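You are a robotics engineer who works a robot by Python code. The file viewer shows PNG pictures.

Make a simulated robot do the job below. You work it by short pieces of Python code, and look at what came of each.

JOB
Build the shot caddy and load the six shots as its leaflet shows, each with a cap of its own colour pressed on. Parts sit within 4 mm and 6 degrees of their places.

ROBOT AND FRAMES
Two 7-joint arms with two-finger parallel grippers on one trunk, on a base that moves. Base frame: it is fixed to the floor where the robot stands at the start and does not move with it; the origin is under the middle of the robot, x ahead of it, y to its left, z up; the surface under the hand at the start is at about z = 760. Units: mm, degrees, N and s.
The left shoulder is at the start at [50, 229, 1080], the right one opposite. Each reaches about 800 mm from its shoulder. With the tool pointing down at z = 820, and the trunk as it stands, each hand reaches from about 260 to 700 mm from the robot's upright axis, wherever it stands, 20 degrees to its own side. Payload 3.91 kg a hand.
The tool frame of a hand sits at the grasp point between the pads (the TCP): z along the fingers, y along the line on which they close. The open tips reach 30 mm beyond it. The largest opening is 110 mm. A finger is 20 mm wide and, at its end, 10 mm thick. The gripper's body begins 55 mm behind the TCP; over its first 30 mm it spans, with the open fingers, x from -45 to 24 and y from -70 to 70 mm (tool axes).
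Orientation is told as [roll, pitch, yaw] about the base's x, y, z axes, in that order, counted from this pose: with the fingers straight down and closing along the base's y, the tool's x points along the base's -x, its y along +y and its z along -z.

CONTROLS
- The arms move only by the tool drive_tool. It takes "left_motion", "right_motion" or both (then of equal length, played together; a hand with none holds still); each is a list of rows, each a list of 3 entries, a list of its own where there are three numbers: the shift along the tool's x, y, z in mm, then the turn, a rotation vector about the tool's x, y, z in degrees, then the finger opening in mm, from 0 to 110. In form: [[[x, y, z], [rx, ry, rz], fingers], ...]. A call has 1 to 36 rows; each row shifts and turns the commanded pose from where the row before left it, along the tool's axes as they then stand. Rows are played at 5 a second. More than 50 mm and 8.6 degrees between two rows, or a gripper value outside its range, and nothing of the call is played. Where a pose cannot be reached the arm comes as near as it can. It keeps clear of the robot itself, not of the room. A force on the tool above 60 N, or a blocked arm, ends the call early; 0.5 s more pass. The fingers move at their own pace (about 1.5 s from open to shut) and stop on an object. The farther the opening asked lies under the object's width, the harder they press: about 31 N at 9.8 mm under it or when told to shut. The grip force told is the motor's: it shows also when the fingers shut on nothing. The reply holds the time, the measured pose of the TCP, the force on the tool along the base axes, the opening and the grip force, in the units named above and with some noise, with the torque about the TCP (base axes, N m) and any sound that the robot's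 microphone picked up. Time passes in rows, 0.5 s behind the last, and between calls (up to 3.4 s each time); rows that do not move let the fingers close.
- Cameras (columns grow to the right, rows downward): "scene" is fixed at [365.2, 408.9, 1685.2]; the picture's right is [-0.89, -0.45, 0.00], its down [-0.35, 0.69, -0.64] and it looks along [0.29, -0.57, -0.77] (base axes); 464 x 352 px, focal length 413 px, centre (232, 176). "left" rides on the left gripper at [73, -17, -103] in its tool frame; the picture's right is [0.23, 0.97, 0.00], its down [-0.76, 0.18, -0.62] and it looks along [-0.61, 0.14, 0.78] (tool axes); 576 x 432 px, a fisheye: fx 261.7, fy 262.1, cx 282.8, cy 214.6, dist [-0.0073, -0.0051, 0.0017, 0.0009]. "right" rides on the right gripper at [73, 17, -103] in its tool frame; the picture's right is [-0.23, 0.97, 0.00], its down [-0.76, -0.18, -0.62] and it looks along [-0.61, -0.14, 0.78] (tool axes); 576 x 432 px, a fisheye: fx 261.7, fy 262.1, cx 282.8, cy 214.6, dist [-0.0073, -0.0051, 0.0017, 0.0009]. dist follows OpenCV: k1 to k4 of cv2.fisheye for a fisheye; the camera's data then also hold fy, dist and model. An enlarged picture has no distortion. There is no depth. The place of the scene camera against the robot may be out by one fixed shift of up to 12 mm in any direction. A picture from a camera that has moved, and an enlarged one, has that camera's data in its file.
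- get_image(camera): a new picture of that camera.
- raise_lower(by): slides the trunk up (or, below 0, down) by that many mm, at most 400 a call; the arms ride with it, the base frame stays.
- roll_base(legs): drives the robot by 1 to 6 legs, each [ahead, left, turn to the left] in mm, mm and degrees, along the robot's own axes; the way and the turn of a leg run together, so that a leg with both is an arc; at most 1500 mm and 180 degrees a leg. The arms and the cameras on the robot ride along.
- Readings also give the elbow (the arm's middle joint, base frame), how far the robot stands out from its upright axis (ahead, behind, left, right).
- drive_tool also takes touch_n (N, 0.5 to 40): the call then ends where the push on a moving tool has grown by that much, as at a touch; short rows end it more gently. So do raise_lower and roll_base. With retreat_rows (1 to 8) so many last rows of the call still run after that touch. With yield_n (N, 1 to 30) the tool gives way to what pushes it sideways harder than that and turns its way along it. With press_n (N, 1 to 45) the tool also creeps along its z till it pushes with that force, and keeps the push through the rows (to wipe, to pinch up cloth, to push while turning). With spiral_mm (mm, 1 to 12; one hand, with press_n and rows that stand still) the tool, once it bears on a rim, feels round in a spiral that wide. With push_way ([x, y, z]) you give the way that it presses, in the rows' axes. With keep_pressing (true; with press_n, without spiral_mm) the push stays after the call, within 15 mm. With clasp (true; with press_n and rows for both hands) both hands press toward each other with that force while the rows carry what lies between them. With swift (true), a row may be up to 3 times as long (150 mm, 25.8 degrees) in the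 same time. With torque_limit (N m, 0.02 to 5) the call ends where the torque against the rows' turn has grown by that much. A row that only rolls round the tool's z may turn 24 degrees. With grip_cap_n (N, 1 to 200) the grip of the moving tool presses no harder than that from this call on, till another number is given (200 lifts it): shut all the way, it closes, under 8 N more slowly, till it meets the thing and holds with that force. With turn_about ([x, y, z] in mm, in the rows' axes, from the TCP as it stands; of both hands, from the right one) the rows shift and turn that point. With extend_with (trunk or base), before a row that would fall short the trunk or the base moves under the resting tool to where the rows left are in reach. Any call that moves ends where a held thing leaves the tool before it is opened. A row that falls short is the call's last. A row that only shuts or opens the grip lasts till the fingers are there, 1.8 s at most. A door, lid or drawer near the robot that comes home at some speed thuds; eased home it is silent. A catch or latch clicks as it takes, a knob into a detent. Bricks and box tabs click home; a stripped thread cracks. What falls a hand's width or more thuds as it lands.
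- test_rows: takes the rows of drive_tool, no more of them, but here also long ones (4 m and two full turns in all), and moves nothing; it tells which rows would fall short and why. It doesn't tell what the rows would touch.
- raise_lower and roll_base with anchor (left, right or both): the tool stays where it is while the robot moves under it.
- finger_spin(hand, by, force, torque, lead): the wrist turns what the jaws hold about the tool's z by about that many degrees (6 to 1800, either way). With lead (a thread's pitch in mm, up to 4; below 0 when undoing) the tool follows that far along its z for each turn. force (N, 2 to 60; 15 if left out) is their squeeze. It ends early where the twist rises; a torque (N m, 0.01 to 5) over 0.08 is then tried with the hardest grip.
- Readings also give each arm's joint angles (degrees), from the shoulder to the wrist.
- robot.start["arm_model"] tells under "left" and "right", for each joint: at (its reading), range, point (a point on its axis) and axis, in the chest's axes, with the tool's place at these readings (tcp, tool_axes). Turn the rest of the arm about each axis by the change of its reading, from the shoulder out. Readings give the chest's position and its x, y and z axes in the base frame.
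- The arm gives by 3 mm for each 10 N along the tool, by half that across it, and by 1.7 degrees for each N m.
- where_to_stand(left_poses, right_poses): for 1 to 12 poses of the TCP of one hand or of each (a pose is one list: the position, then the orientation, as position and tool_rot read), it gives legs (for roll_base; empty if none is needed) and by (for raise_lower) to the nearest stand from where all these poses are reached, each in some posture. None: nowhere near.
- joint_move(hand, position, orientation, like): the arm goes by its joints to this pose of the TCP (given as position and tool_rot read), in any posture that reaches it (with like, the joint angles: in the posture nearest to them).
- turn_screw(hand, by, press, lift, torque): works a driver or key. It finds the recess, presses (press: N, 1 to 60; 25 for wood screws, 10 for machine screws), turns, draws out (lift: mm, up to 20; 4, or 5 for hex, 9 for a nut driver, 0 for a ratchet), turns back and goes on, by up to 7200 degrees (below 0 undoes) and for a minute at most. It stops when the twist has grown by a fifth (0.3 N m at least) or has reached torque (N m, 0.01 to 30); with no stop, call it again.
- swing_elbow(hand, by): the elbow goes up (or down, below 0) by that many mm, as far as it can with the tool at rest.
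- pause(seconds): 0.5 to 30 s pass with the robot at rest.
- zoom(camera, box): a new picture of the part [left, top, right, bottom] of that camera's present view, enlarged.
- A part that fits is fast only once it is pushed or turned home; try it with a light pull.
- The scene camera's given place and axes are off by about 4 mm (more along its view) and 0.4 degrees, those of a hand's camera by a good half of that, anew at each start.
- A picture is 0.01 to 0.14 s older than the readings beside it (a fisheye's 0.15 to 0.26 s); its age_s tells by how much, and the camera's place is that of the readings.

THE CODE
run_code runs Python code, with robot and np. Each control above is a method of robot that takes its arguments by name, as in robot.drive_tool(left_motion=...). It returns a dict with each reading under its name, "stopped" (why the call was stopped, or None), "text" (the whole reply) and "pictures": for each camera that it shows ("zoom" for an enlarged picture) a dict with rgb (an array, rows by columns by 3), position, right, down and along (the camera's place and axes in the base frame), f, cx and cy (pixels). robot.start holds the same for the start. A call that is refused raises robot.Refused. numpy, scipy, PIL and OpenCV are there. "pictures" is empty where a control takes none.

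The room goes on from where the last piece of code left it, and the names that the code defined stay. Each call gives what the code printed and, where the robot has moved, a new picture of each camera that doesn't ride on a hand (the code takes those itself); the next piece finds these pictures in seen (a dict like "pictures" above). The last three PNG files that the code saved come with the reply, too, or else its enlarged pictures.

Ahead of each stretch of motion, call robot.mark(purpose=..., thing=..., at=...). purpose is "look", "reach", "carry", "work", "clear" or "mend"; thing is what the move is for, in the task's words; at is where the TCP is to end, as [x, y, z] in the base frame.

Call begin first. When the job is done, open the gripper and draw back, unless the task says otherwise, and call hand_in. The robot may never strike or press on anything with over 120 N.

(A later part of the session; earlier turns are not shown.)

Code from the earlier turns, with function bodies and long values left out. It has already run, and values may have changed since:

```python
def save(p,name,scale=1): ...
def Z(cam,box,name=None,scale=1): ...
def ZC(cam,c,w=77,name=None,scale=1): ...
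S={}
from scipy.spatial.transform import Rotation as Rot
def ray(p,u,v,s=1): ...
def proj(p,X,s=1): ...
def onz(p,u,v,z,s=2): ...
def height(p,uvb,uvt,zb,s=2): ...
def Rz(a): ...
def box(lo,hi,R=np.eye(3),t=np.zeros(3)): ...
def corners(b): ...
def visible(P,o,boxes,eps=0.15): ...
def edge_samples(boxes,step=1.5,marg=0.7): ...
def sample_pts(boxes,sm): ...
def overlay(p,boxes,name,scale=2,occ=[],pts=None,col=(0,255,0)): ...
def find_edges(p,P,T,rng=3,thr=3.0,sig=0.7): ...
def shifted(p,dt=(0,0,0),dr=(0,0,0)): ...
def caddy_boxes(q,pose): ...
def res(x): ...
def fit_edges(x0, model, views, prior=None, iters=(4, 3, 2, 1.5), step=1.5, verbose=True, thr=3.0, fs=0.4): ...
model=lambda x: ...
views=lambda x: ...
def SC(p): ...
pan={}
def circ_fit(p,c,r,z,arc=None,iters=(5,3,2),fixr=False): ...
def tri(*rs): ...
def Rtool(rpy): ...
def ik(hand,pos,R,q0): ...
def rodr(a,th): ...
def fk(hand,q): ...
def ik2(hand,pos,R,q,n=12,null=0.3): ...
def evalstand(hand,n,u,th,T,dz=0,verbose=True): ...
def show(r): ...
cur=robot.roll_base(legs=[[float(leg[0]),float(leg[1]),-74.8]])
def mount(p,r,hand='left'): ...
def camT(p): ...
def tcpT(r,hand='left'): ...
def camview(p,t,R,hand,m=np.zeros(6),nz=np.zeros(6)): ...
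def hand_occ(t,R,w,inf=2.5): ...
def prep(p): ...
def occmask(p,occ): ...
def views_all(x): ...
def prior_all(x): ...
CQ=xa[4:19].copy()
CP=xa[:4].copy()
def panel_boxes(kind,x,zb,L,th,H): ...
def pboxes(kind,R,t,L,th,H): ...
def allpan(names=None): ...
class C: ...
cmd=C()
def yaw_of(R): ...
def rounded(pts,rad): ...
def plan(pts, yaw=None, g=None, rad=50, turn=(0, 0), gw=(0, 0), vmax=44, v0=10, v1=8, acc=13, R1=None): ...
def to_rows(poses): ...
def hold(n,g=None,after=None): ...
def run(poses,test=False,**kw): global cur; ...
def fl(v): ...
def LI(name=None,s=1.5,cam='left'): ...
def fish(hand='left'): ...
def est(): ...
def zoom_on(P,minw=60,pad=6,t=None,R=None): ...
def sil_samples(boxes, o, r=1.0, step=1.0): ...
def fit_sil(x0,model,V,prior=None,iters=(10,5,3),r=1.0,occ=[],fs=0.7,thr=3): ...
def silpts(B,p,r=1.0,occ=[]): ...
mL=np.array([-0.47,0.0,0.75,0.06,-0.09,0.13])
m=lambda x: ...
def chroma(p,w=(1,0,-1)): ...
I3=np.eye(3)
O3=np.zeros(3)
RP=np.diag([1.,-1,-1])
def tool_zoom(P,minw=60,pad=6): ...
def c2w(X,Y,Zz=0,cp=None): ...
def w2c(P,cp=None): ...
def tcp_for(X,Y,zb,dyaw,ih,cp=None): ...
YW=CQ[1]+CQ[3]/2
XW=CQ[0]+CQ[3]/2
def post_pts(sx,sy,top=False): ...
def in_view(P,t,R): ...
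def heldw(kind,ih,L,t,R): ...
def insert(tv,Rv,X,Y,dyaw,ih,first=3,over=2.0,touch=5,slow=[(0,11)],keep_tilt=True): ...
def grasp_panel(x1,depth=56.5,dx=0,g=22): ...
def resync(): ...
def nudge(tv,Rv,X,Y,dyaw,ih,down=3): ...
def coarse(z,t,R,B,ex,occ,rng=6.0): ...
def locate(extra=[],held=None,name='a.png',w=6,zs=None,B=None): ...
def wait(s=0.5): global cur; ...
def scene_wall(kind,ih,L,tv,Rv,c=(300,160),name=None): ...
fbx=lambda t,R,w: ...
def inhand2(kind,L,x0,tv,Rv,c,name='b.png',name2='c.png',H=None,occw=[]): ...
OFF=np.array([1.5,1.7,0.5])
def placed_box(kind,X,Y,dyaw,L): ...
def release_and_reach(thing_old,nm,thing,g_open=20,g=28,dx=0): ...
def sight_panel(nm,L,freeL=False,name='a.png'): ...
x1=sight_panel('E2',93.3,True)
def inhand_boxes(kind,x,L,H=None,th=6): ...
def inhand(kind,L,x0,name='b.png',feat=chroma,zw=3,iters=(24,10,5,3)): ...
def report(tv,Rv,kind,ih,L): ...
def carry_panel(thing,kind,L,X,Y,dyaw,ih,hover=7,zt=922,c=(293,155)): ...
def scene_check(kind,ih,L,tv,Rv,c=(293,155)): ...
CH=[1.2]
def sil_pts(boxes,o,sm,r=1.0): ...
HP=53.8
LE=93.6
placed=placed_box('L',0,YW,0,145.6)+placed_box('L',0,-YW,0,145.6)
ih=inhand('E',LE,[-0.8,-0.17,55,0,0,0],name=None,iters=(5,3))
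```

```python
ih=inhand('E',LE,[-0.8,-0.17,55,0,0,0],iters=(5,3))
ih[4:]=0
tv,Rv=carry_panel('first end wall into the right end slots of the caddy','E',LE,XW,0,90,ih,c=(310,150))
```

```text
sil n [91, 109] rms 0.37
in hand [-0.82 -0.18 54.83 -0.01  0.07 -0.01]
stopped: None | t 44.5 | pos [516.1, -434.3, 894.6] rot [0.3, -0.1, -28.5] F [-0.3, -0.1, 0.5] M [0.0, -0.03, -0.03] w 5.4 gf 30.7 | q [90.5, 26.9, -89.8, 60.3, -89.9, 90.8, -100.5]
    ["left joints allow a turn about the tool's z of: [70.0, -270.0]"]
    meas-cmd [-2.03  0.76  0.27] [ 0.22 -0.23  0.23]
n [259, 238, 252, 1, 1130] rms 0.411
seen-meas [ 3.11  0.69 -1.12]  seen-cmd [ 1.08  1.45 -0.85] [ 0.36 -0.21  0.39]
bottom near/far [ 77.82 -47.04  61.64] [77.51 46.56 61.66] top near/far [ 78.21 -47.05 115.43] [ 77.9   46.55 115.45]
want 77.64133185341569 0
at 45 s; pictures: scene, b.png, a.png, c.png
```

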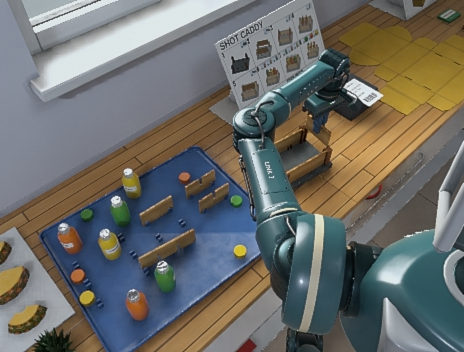

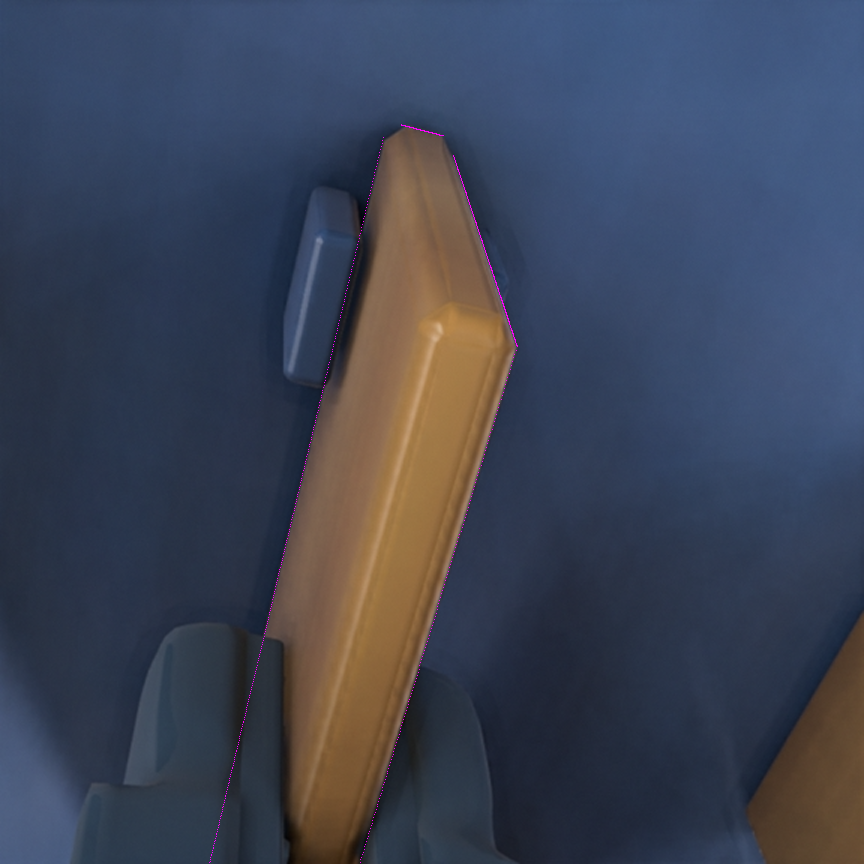

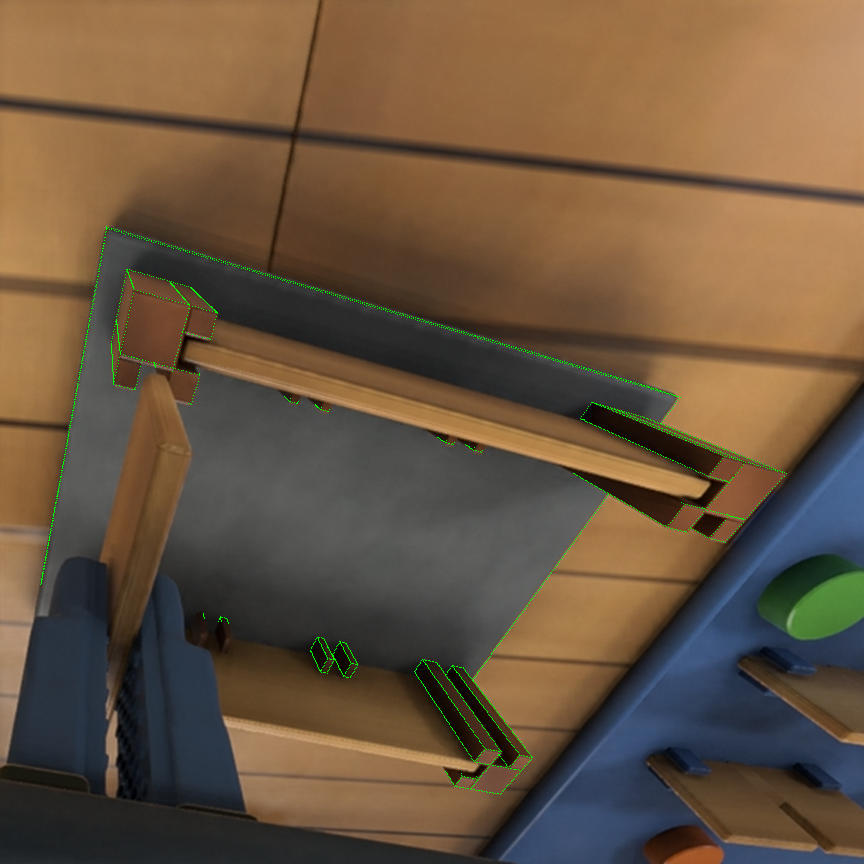

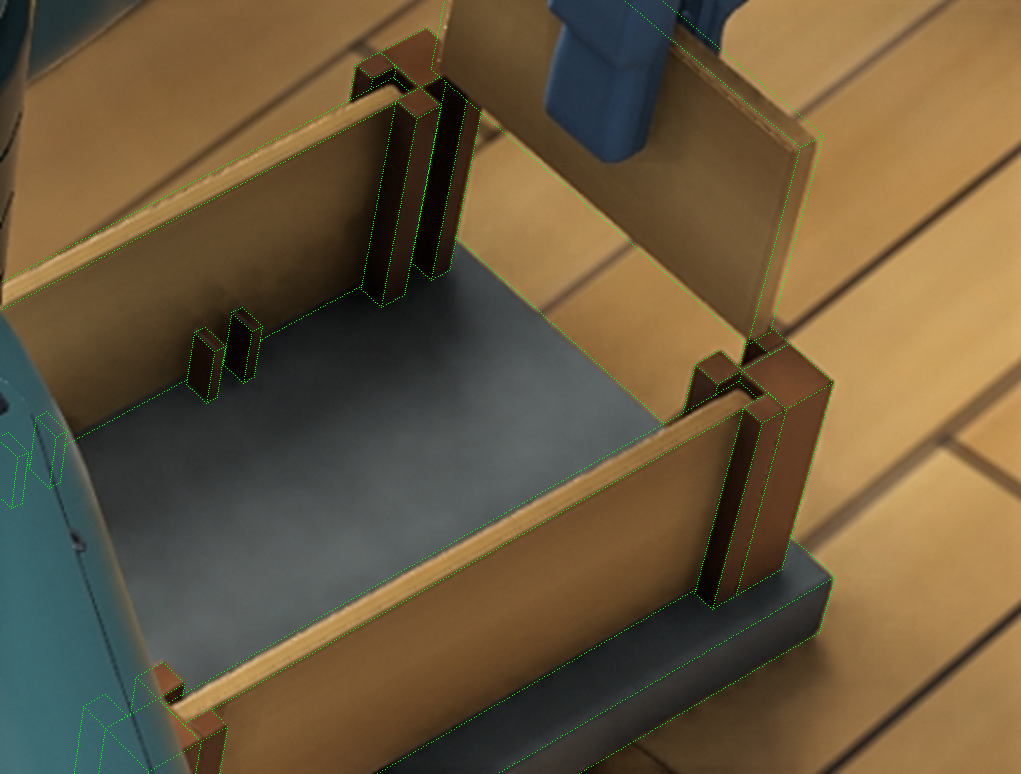

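```python
def insert(tv,Rv,X,Y,dyaw,ih,L,first=2,over=2.5,touch=5,slow=[(0,10)],wb=0.65):
    lo,hi,Rr,tt=inhand_boxes('L',ih,L)[0]
    E=np.array([w2c(tv+Rv@(tt+Rr@[s*L/2,0,z])) for z in (0,HP) for s in (1,-1)])
    c=wb*E[:2].mean(0)+(1-wb)*E[2:].mean(0); dv=E[1]-E[0]
    dy=(dyaw-np.degrees(np.arctan2(dv[1],dv[0]))+180)%360-180
    d=Rz(CP[3])@np.array([X-c[0],Y-c[1],0]); D=E[:2,2].mean(); print('correction',X-c[0],Y-c[1],'yaw',round(dy,2))
    R1=Rz(dy)@cmd.R; p=cmd.p+d; zs_=[first]; z=first; v=2.
    while z<D+over-1e-6:
        if any(a<=z<b for a,b in slow): v=2.
        elif z>D-2.5: v=1.25
        else: v=min(v+1.5,5,max(2,(D-1.5-z)*0.6),*[max(2,a-z) for a,b in slow if a>z])
        z=min(z+v,D+over); zs_.append(z)
    ps=[(p-[0,0,z],R1,cmd.g) for z in zs_]; z0=cur['left_position'][2]
    run(ps,touch_n=touch); dz=z0-cur['left_position'][2]; print('went down',round(dz,1),'of',round(D,1),'rows',len(ps))
    if cur['stopped']: cmd.p=p-[0,0,dz]; cmd.R=R1
    return D-dz
left=insert(tv,Rv,XW,0,90,ih,LE)
tv2,Rv2,zs=locate(held=inhand_boxes('L',ih,LE),extra=placed); E=report(tv2,Rv2,'L',ih,LE)
```

```text
correction -0.15868955879798818 0.23990500127125572 yaw -0.19
stopped: None | t 48.7 | pos [518.2, -433.4, 832.1] rot [0.0, 0.1, -28.8] F [-1.6, -2.0, 3.7] M [0.03, 0.03, 0.09] w 5.4 gf 30.4 | q [84.7, 26.5, -91.1, 59.0, -92.2, 84.6, -101.6]
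    ["left joints allow a turn about the tool's z of: [70.0, -270.0]"]
    meas-cmd [-0.22  1.63  1.91] [0.05 0.09 0.12]
went down 62.5 of 61.6 rows 20
n [220, 202, 0, 675] rms 0.406
seen-meas [ 2.53  0.12 -0.08]  seen-cmd [2.3  1.75 1.83] [0.01 0.15 0.31]
bottom near/far [ 77.05 -46.01   0.3 ] [77.18 47.59  0.07] top near/far [ 76.99 -45.88  54.1 ] [77.12 47.72 53.87]
at 49 s; pictures: scene, a.png
```

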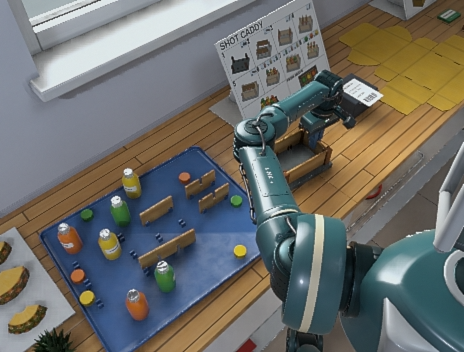

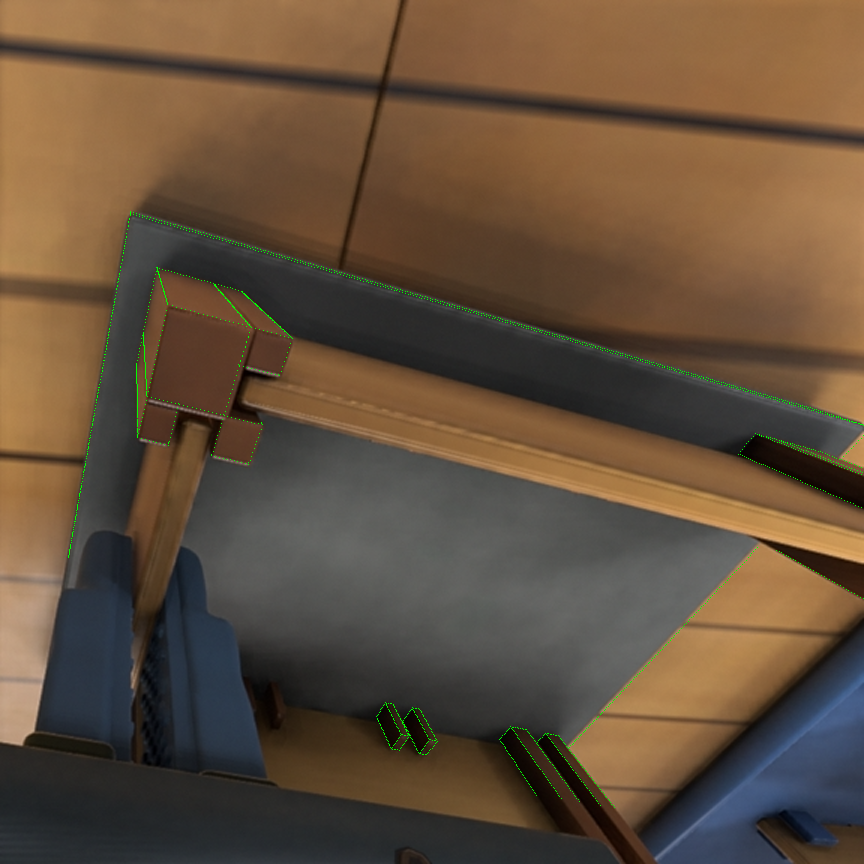

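```python
placed+=placed_box('E',XW,0,90,LE)
release_and_reach('first end wall','E1','second end wall of the caddy')
def sight_panel(nm,L,freeL=False,name='a.png'):
    t,R=cmd.p,cmd.R; x=pan[nm]['x']; kind=nm[0]
    cs=corners(panel_boxes('L',x,763.5,L,6,HP)[0])
    zz=[zoom_on(cs[[1,3,5,7]],80),zoom_on(cs[[0,2,4,6]],80),zoom_on(cs)]
    V=[chroma(camview(z,t,R,'left',mL)) for z in zz]
    m=lambda x:panel_boxes('L',x,x[3],x[4],6,HP)
    occ=hand_occ(t,R,cmd.g); Rr=Rz(x[2]); tt=[x[0]-2,x[1]-.5,763.5]
    if kind=='C': occ+=[box([-8,-5,24],[8,5,56],Rr,tt)]
    if kind=='D': occ+=[box([s*18,-5,-1],[s*34,5,28],Rr,tt) for s in (-1,1)]
    if kind in 'CE': occ+=[box([s*28,-9,-1],[s*42,9,3],Rr,tt) for s in (-1,1)]
    pr=lambda x:[(x[3]-764)*0.7,(x[4]-L)*(2 if freeL else 20)]
    x1=fit_sil([x[0]-2,x[1]-.5,x[2],764,L],m,V[2:],occ=occ,iters=(14,8,4),prior=pr)
    x1=fit_sil(x1,m,V,occ=occ,iters=(8,5,3),prior=pr)
    print(nm,x1,'in tool',(np.r_[x1[:2],x1[3]]-t)@R,'prev',x[:3])
    overlay(V[2],[],name,1.5,pts=silpts(m(x1),V[2])); return x1
x1=sight_panel('E1',LE,True)
```

```text
stopped: None | t 49.7 | pos [518.4, -433.3, 831.9] rot [0.0, 0.1, -28.8] F [0.0, -0.1, -1.1] M [0.01, 0.01, -0.01] w 20.3 gf 0.0 | q [84.7, 26.5, -91.1, 59.0, -92.2, 84.6, -101.5]
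    ["left joints allow a turn about the tool's z of: [70.0, -270.0]"]
    meas-cmd [-0.02  1.73  1.71] [0.05 0.09 0.12]
stopped: None | t 53.6 | pos [803.5, -40.3, 873.6] rot [0.0, -0.1, 65.8] F [0.6, 0.3, -0.2] M [0.0, 0.02, 0.02] w 28.2 gf 0.0 | q [86.6, 103.7, -89.6, 98.2, -89.7, 87.0, -45.1]
    ["left joints allow a turn about the tool's z of: [120.0, -210.0]"]
    meas-cmd [-0.23  0.68  1.6 ] [ 0.09 -0.04 -0.09]
  sil n [226] rms 0.34
  sil n [91, 99, 226] rms 0.35
E1 [ 804.18  -41.42 -114.09  763.57   93.39] in tool [  0.21  -0.59 108.43] prev [ 805.73  -40.48 -114.11]
at 54 s; pictures: scene, a.png
```

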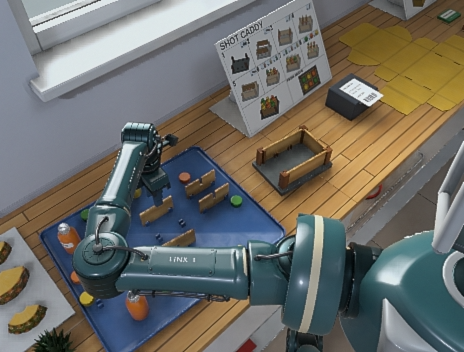

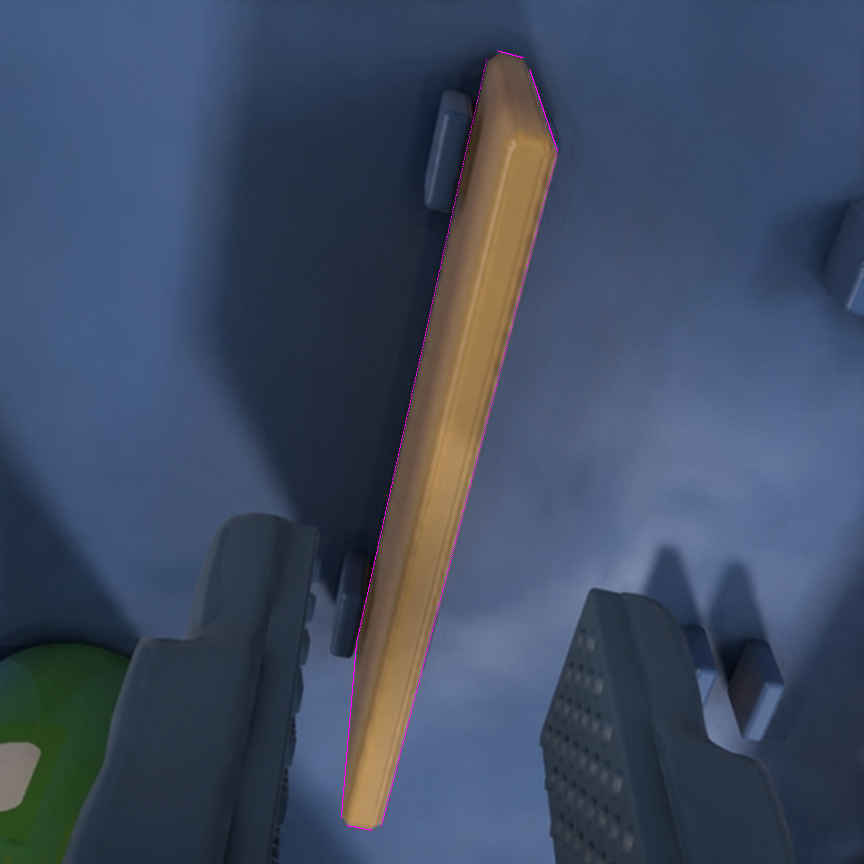

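```python
LE=93.5
grasp_panel(x1,depth=55,g=20)
ih=inhand('E',LE,[0,-0.17,55,0,0,0])
if 4<cur['left_gripper_width']<7 and abs(ih[0])<3:
    ih[4:]=0
    tv,Rv=carry_panel('second end wall into the left end slots of the caddy','E',LE,-XW,0,90,ih,c=(280,160))
```

```text
stopped: None | t 55.7 | pos [802.9, -40.7, 818.4] rot [0.1, -0.1, 65.8] F [-0.4, -0.4, -0.2] M [0.01, -0.03, -0.04] w 5.1 gf 30.8 | q [81.9, 102.1, -95.8, 96.9, -90.1, 76.3, -44.8]
    ["left joints allow a turn about the tool's z of: [120.0, -210.0]"]
    meas-cmd [-1.28  0.72 -0.17] [ 0.13  0.05 -0.11]
  sil n [83, 101] rms 0.36
in hand [-1.48 -0.29 54.82  0.1   0.04 -0.02]
stopped: None | t 59.6 | pos [592.2, -296.8, 894.2] rot [-0.2, 0.3, -28.6] F [-0.9, 0.2, -0.7] M [-0.02, -0.01, 0.04] w 5.1 gf 31.3 | q [88.0, 57.4, -86.7, 94.7, -90.7, 91.5, -96.7]
    ["left joints allow a turn about the tool's z of: [70.0, -260.0]"]
    meas-cmd [ 0.44  1.42 -0.13] [-0.03  0.36  0.03]
n [238, 0, 216, 158, 909] rms 0.402
seen-meas [ 2.01 -0.22 -0.87]  seen-cmd [ 2.45  1.2  -1.  ] [-0.06  0.23  0.16]
bottom near/far [-77.53 -45.84  61.64] [-77.46  47.66  61.36] top near/far [-77.68 -45.68 115.44] [-77.61  47.82 115.16]
want -77.64133185341569 0
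at 60 s; pictures: scene, b.png, a.png, c.png
```

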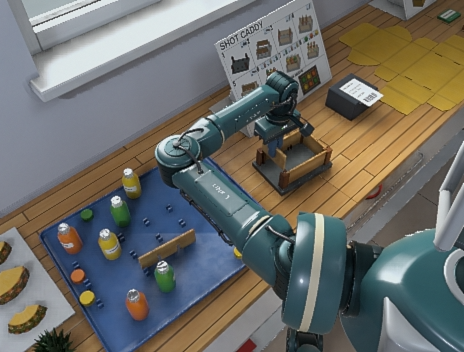

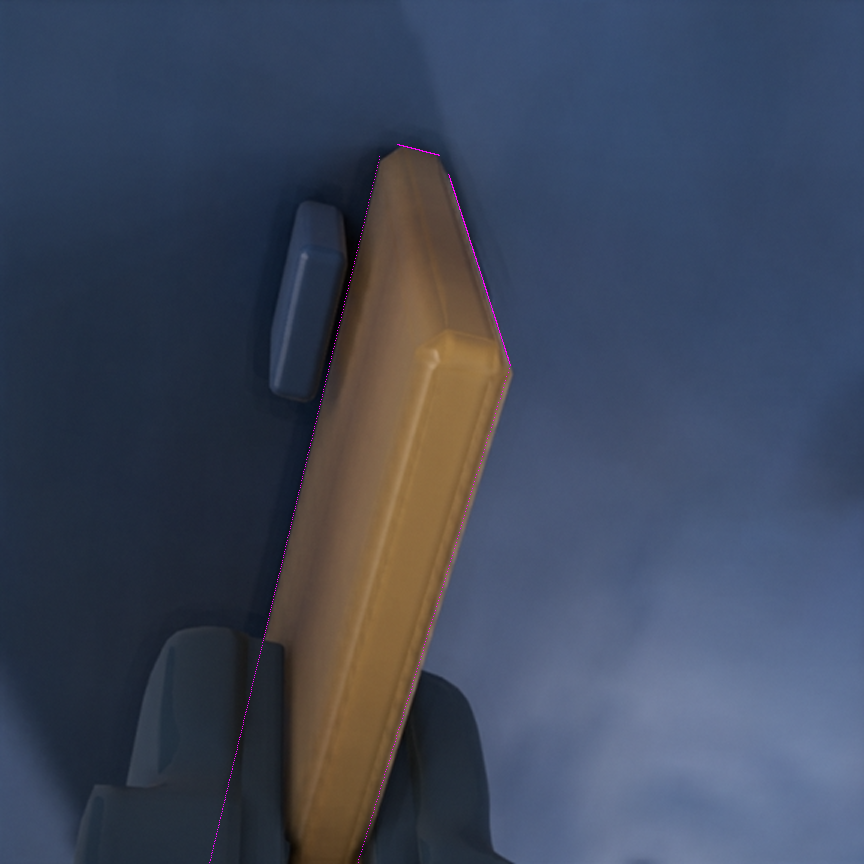

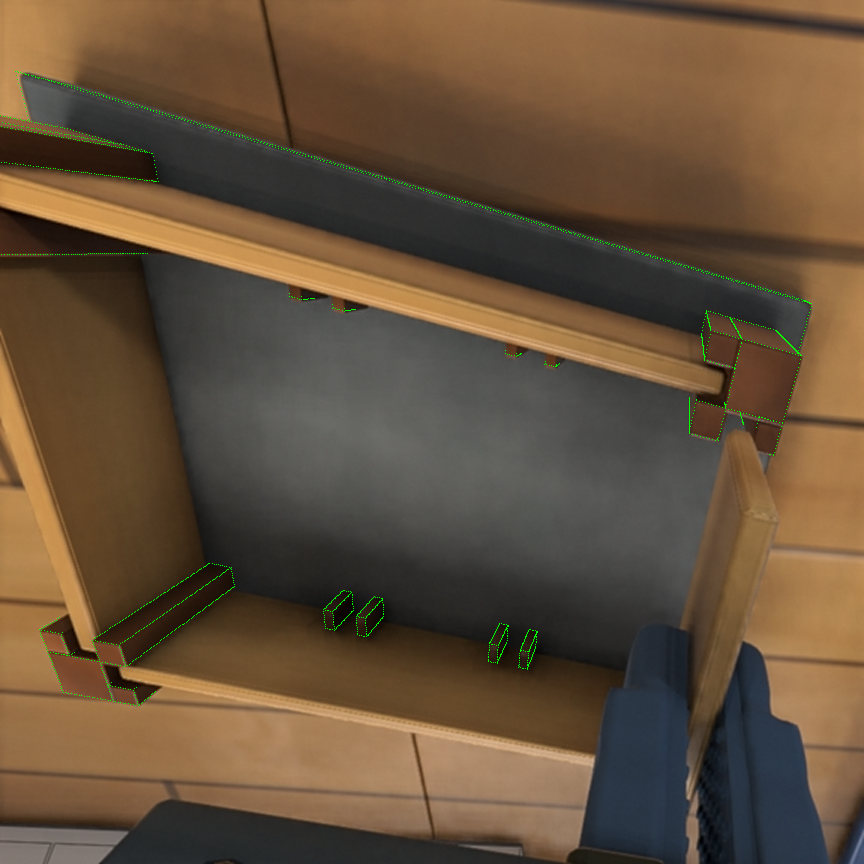

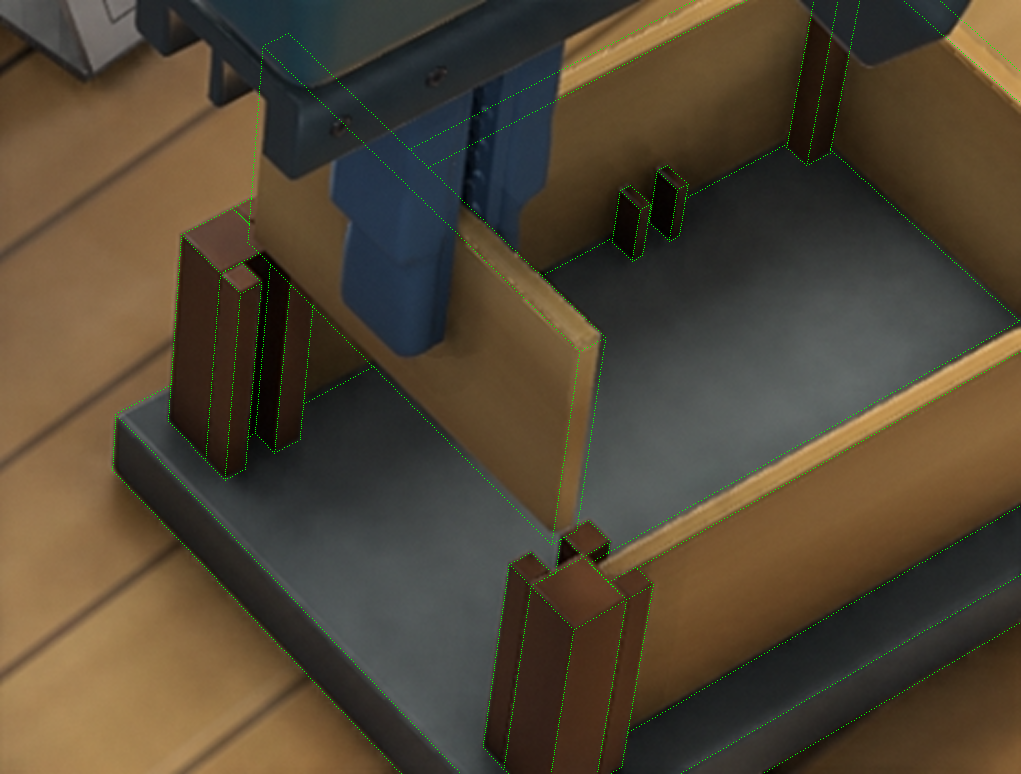

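```python
left=insert(tv,Rv,-XW,0,90,ih,LE)
tv2,Rv2,zs=locate(held=inhand_boxes('L',ih,LE),extra=placed); E=report(tv2,Rv2,'L',ih,LE)
if abs(E[:2,2]).max()<1.5 and abs(left)<2.5:
    placed+=placed_box('E',-XW,0,90,LE)
    print('seated')
```

```text
correction -0.09285926553539525 -0.9663057961425277 yaw 0.04
stopped: stopped in row 7 (left hand): the force on the tool changed by as much as was asked; the commanded pose now lies on the row's line, as far along as the tool got | t 61.5 | pos [591.1, -298.2, 885.2] rot [-0.1, 0.2, -28.6] F [0.5, 0.3, 0.6] M [-0.01, -0.03, 0.03] w 5.1 gf 31.3 | q [87.1, 57.3, -86.9, 95.0, -91.4, 90.7, -96.3]
    ["left joints allow a turn about the tool's z of: [70.0, -260.0]", "stopped in row 7 (left hand): the force on the tool changed by as much as was asked; the commanded pose now lies on the row's line, as far along as the tool got"]
    resynced
went down 9.0 of 61.5 rows 20
n [208, 0, 222, 153, 841] rms 0.397
seen-meas [ 1.71  1.63 -0.1 ]  seen-cmd [ 1.85  1.1  -0.23] [-0.04  0.17  0.18]
bottom near/far [-77.25 -47.25  53.38] [-77.29  46.25  53.16] top near/far [-77.36 -47.13 107.18] [-77.39  46.37 106.96]
at 61 s; pictures: scene, a.png
```

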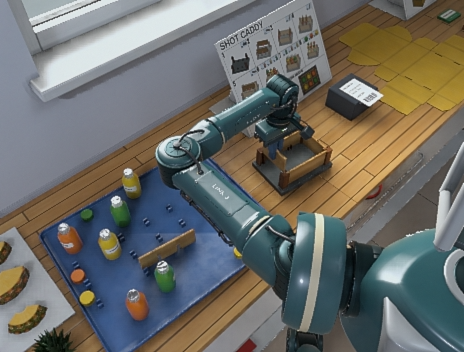

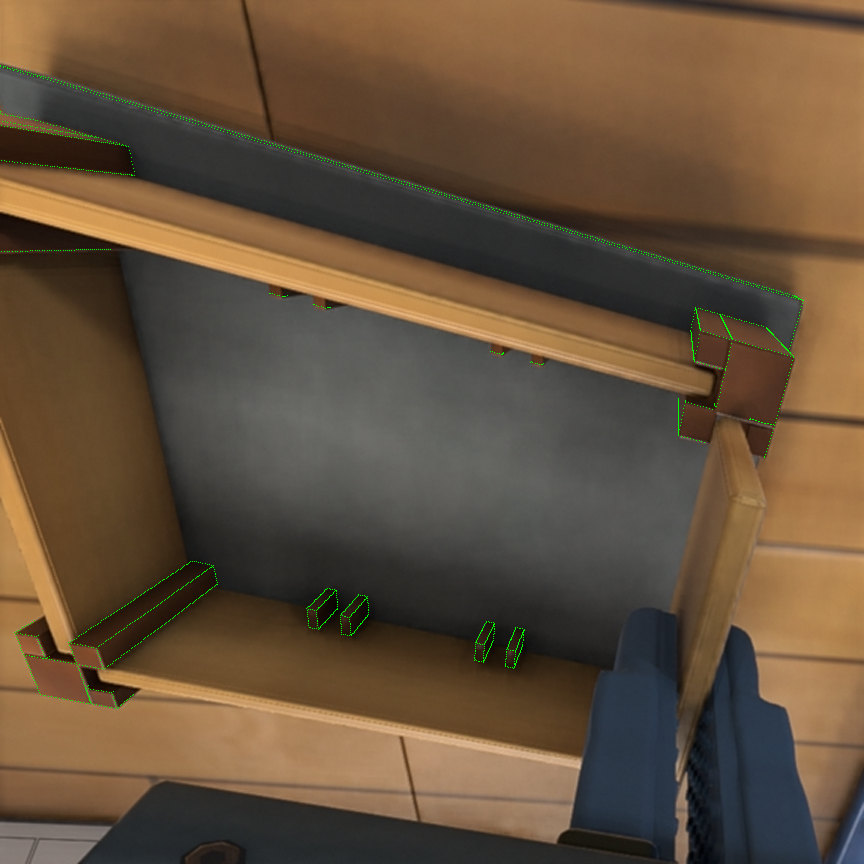

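```python
tv,Rv=tv2,Rv2
zq=zoom_on([c2w(-77.6+a,-48+b,56) for a in (-8,8) for b in (-8,8)],55)
save(zq,'a.png',1.6)
ihn=inhand('E',LE,ih,feat=lambda p:p,iters=(10,5,3),zw=0.5)
sv=SC(prep(ZC('scene',(272,166),48))); save(sv,'c.png',2.2)
```

```text
sil n [90, 107] rms 0.49
in hand [-1.27  0.13 54.65 -0.71  0.06 -0.06]
at 61 s; pictures: a.png, b.png, c.png
```

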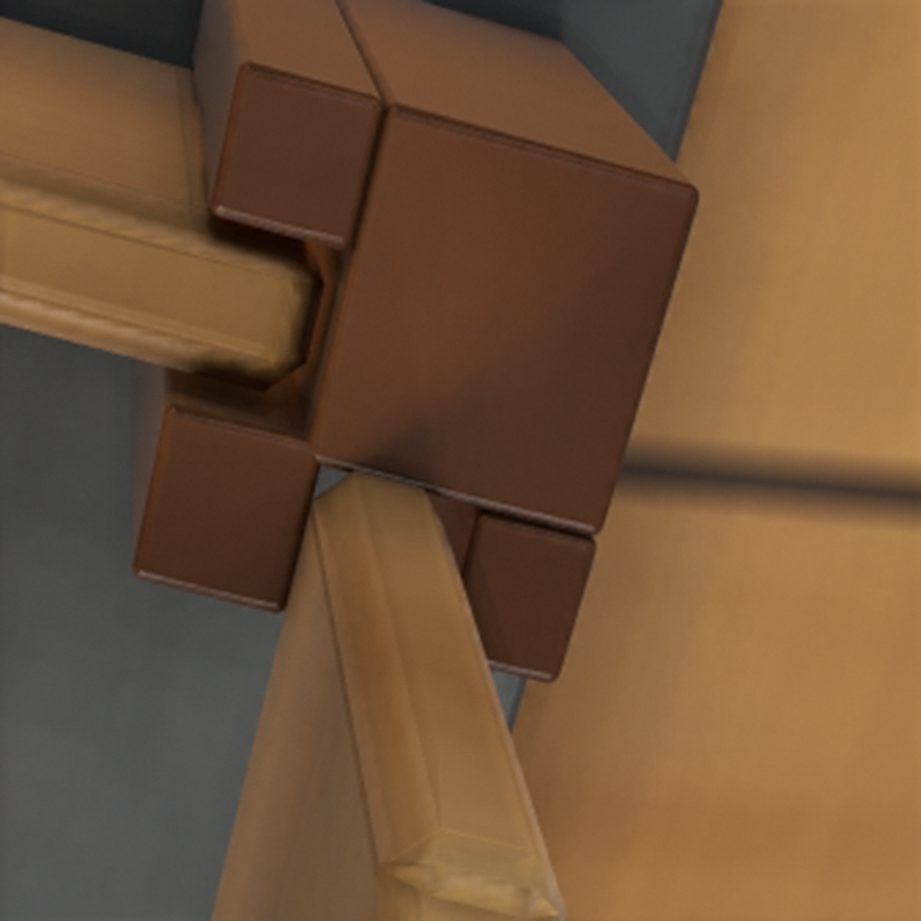

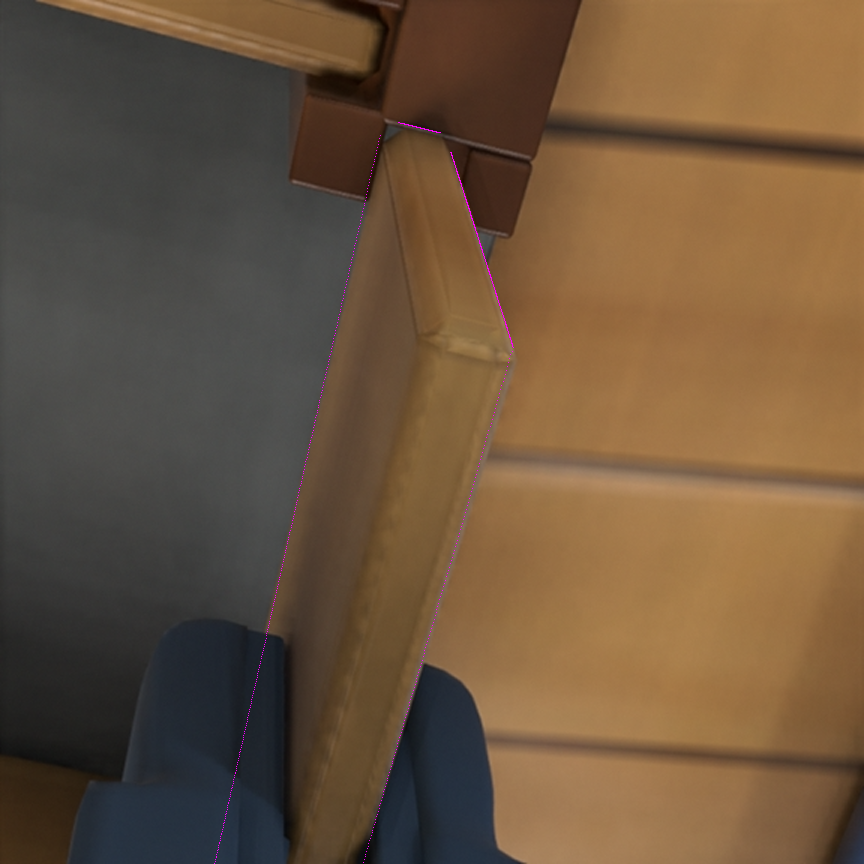

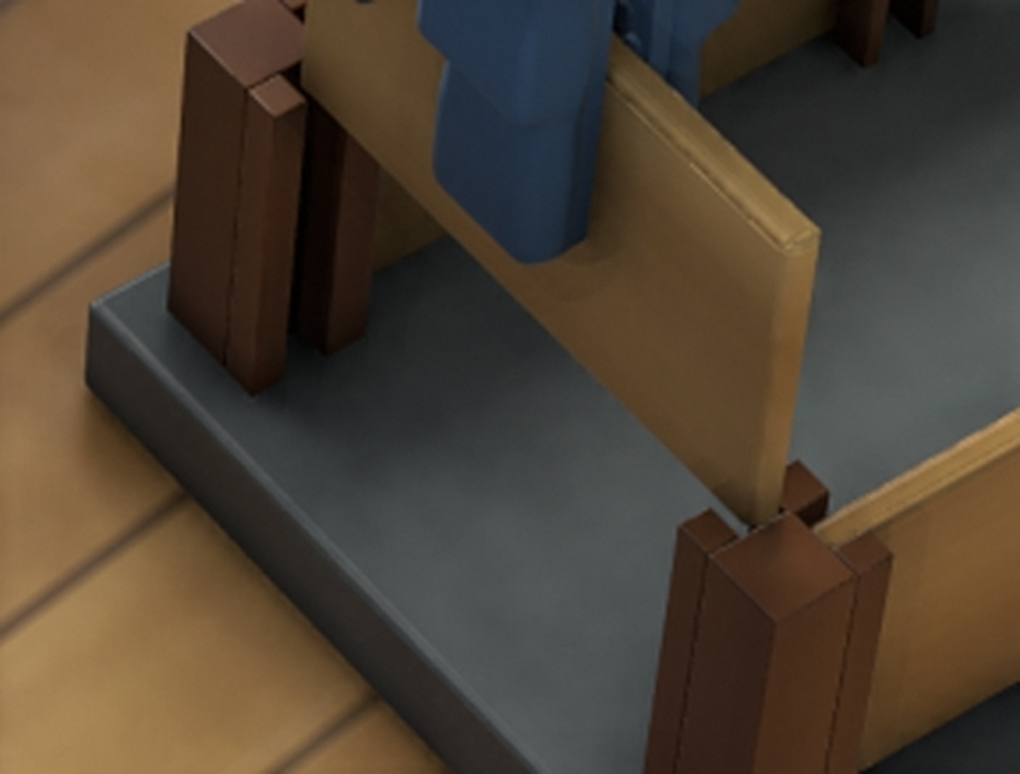

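```python
ih2=np.array([-1.3,-0.17,54.8,0,0,0]); E=report(tv,Rv,'L',ih2,LE)
robot.mark(purpose='mend',thing='second end wall: centre it on its slots and slide it down',at=fl(cmd.p-[0,0,54]))
left=insert(tv,Rv,-XW-0.05,0,90,ih2,LE,first=-1.0,slow=[(-2,6)],over=3.5)
tv2,Rv2,zs=locate(held=inhand_boxes('L',ih2,LE),extra=placed); E=report(tv2,Rv2,'L',ih2,LE)
```

```text
bottom near/far [-77.29 -47.43  53.4 ] [-77.48  46.07  53.19] top near/far [-77.39 -47.3  107.2 ] [-77.59  46.2  106.99]
correction -0.27126348340449624 0.6333551455666337 yaw -0.12
stopped: None | t 65.7 | pos [590.8, -298.9, 829.9] rot [-0.2, 0.0, -28.7] F [-0.6, 1.8, 3.6] M [-0.03, -0.14, 0.0] w 5.1 gf 31.0 | q [81.3, 56.7, -88.8, 93.8, -95.2, 84.1, -96.7]
    ["left joints allow a turn about the tool's z of: [70.0, -270.0]"]
    meas-cmd [-0.85 -1.16  1.37] [-0.18  0.1   0.  ]
went down 55.3 of 53.3 rows 20
n [214, 0, 204, 31, 551] rms 0.374
seen-meas [2.84 1.96 0.8 ]  seen-cmd [2.   0.8  2.16] [-0.13  0.17  0.28]
bottom near/far [-77.3  -46.47  -1.04] [-77.46  47.03  -1.18] top near/far [-77.48 -46.39  52.76] [-77.64  47.11  52.62]
at 66 s; pictures: scene, a.png
```

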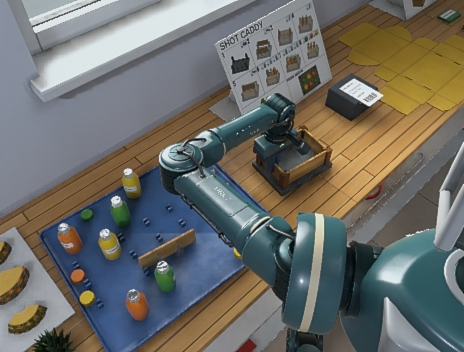

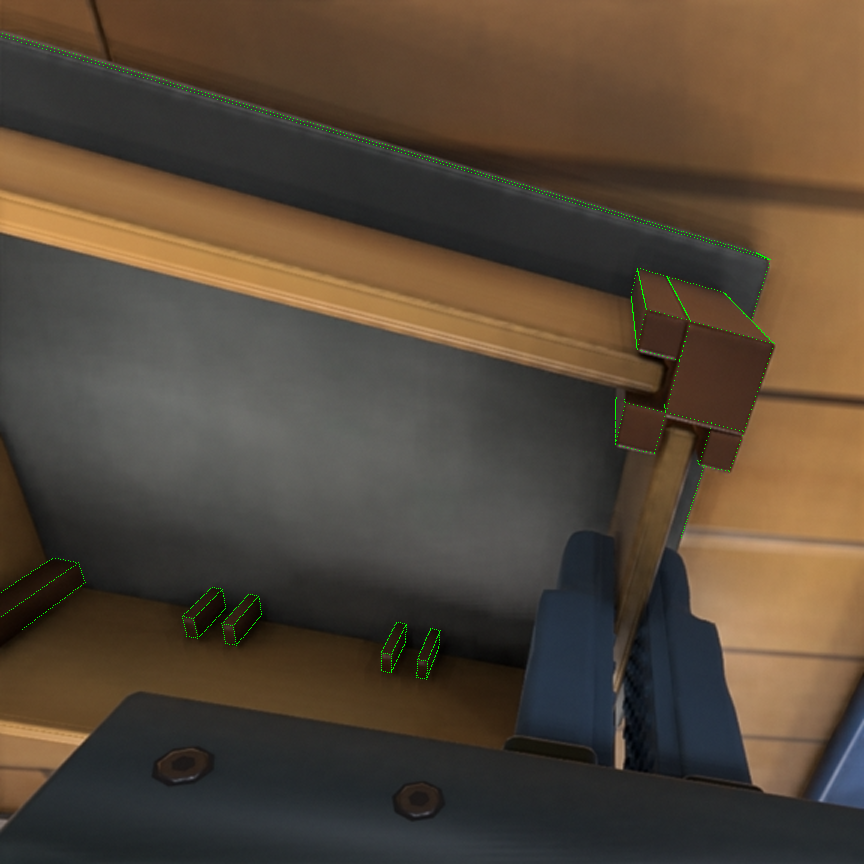

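```python
placed+=placed_box('E',-XW,0,90,LE)
release_and_reach('second end wall','C2','first cross divider of the caddy',dx=17)
x1=sight_panel('C2',95.5,True)
```

```text
stopped: None | t 66.8 | pos [590.9, -298.9, 830.0] rot [-0.2, 0.1, -28.7] F [0.2, 0.2, 0.0] M [0.0, -0.02, 0.02] w 20.2 gf 0.0 | q [81.4, 56.7, -88.7, 93.8, -95.0, 84.2, -96.7]
    ["left joints allow a turn about the tool's z of: [70.0, -270.0]"]
    meas-cmd [-0.75 -1.16  1.47] [-0.13  0.18  0.  ]
stopped: None | t 70.4 | pos [699.1, -126.6, 872.8] rot [-0.1, 0.2, 65.9] F [0.8, 0.5, 0.6] M [-0.01, 0.0, -0.03] w 28.2 gf 0.1 | q [80.0, 92.3, -83.6, 111.3, -91.0, 86.2, -20.4]
    ["left joints allow a turn about the tool's z of: [150.0, -190.0]"]
    meas-cmd [0.5 1.5 0.8] [-0.22 -0.01  0.05]
  sil n [216] rms 0.39
  sil n [88, 92, 216] rms 0.38
C2 [ 692.11 -144.14 -114.37  764.22   95.74] in tool [ 17.29  -0.64 107.78] prev [ 693.65 -143.11 -114.15]
at 70 s; pictures: scene, a.png
```

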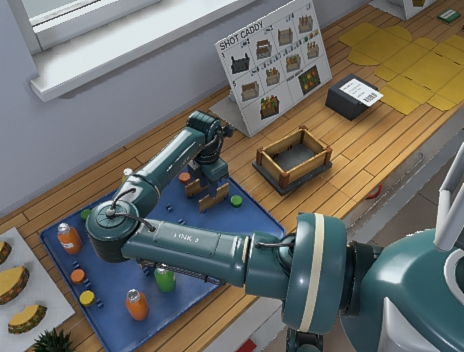

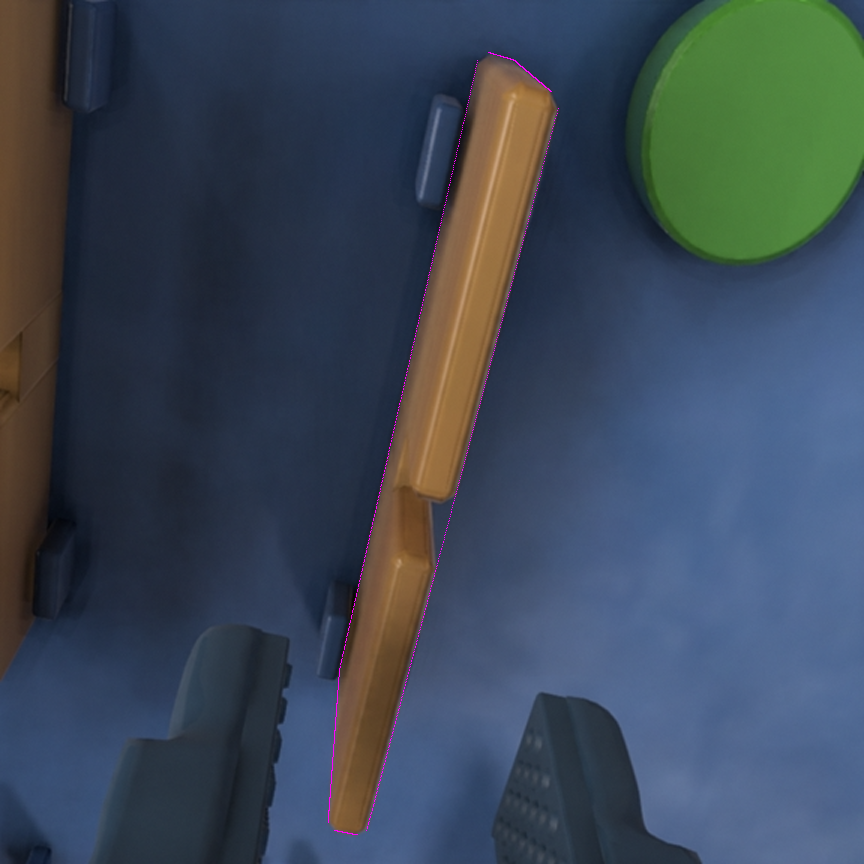

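```python
LC=95.6; CX=CQ[9]
def inhand(kind,L,x0,name='b.png',feat=chroma,zw=3,iters=(24,10,5,3)):
    x0=np.array(x0,float)
    za=tool_zoom([[L/2+x0[0]+s*4,y*5,z] for s in (-1,1) for y in (-1,1) for z in (x0[2],x0[2]-HP)],80)
    zc=tool_zoom([[a,y*5,z] for a in (L/2+3+x0[0],12) for y in (-1,1) for z in (x0[2],x0[2]-HP)],80)
    m=lambda x:inhand_boxes('L',x,L)
    occ=hand_occ(O3,I3,6)
    if kind=='D': occ+=[box([x0[0]+18,-5,x0[2]-3],[x0[0]+34,5,x0[2]+1])]
    if kind=='C': occ+=[box([x0[0]-8,-5,x0[2]-56],[x0[0]+8,5,x0[2]-51])]
    x=fit_sil(x0,m,[feat(za),feat(zc)],occ=occ,iters=iters,prior=lambda x:[(x[2]-x0[2])*zw,x[4]*20,x[5]*20])
    overlay(zc,[],name,1.5,pts=silpts(m(x),zc)); print('in hand',x); return x
grasp_panel(x1,depth=55,g=20,dx=17.7)
ih=inhand('C',LC,[17,-0.17,55,0,0,0])
if 4<cur['left_gripper_width']<7 and abs(ih[0]-17)<3:
    ih[4:]=0; OFF=np.array([1.8,1.3,-0.5])
    tv,Rv=carry_panel('first cross divider into the right clips of the caddy','C',LC,CX,0,90,ih,hover=5,c=(300,155))
```

```text
stopped: None | t 72.5 | pos [698.1, -127.6, 820.9] rot [-0.1, 0.2, 65.9] F [-0.1, 1.0, -0.3] M [-0.02, 0.0, 0.0] w 5.2 gf 31.0 | q [74.3, 90.8, -87.6, 109.7, -94.4, 77.2, -20.0]
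    ["left joints allow a turn about the tool's z of: [150.0, -190.0]"]
    meas-cmd [-1.31  0.41  1.68] [-0.22 -0.01  0.27]
  sil n [89, 128] rms 0.34
in hand [17.35 -0.33 54.77  0.2  -0.06  0.08]
stopped: None | t 76.4 | pos [557.3, -397.2, 892.5] rot [-0.2, 0.1, -28.4] F [-0.3, 0.1, -0.2] M [-0.01, 0.04, 0.01] w 5.2 gf 30.5 | q [86.8, 37.1, -83.8, 70.3, -93.7, 93.0, -100.7]
    ["left joints allow a turn about the tool's z of: [70.0, -270.0]"]
    meas-cmd [-1.32  0.49 -0.78] [-0.13  0.18  0.13]
n [187, 161, 202, 171, 1117] rms 0.398
seen-meas [ 1.88  0.75 -0.26]  seen-cmd [ 0.56  1.23 -1.03] [-0.11  0.11  0.28]
bottom near/far [ 26.78 -48.9   60.51] [26.65 46.7  60.45] top near/far [ 26.64 -48.86 114.31] [ 26.51  46.74 114.25]
want 25.899402838132968 0
at 76 s; pictures: scene, b.png, a.png, c.png
```

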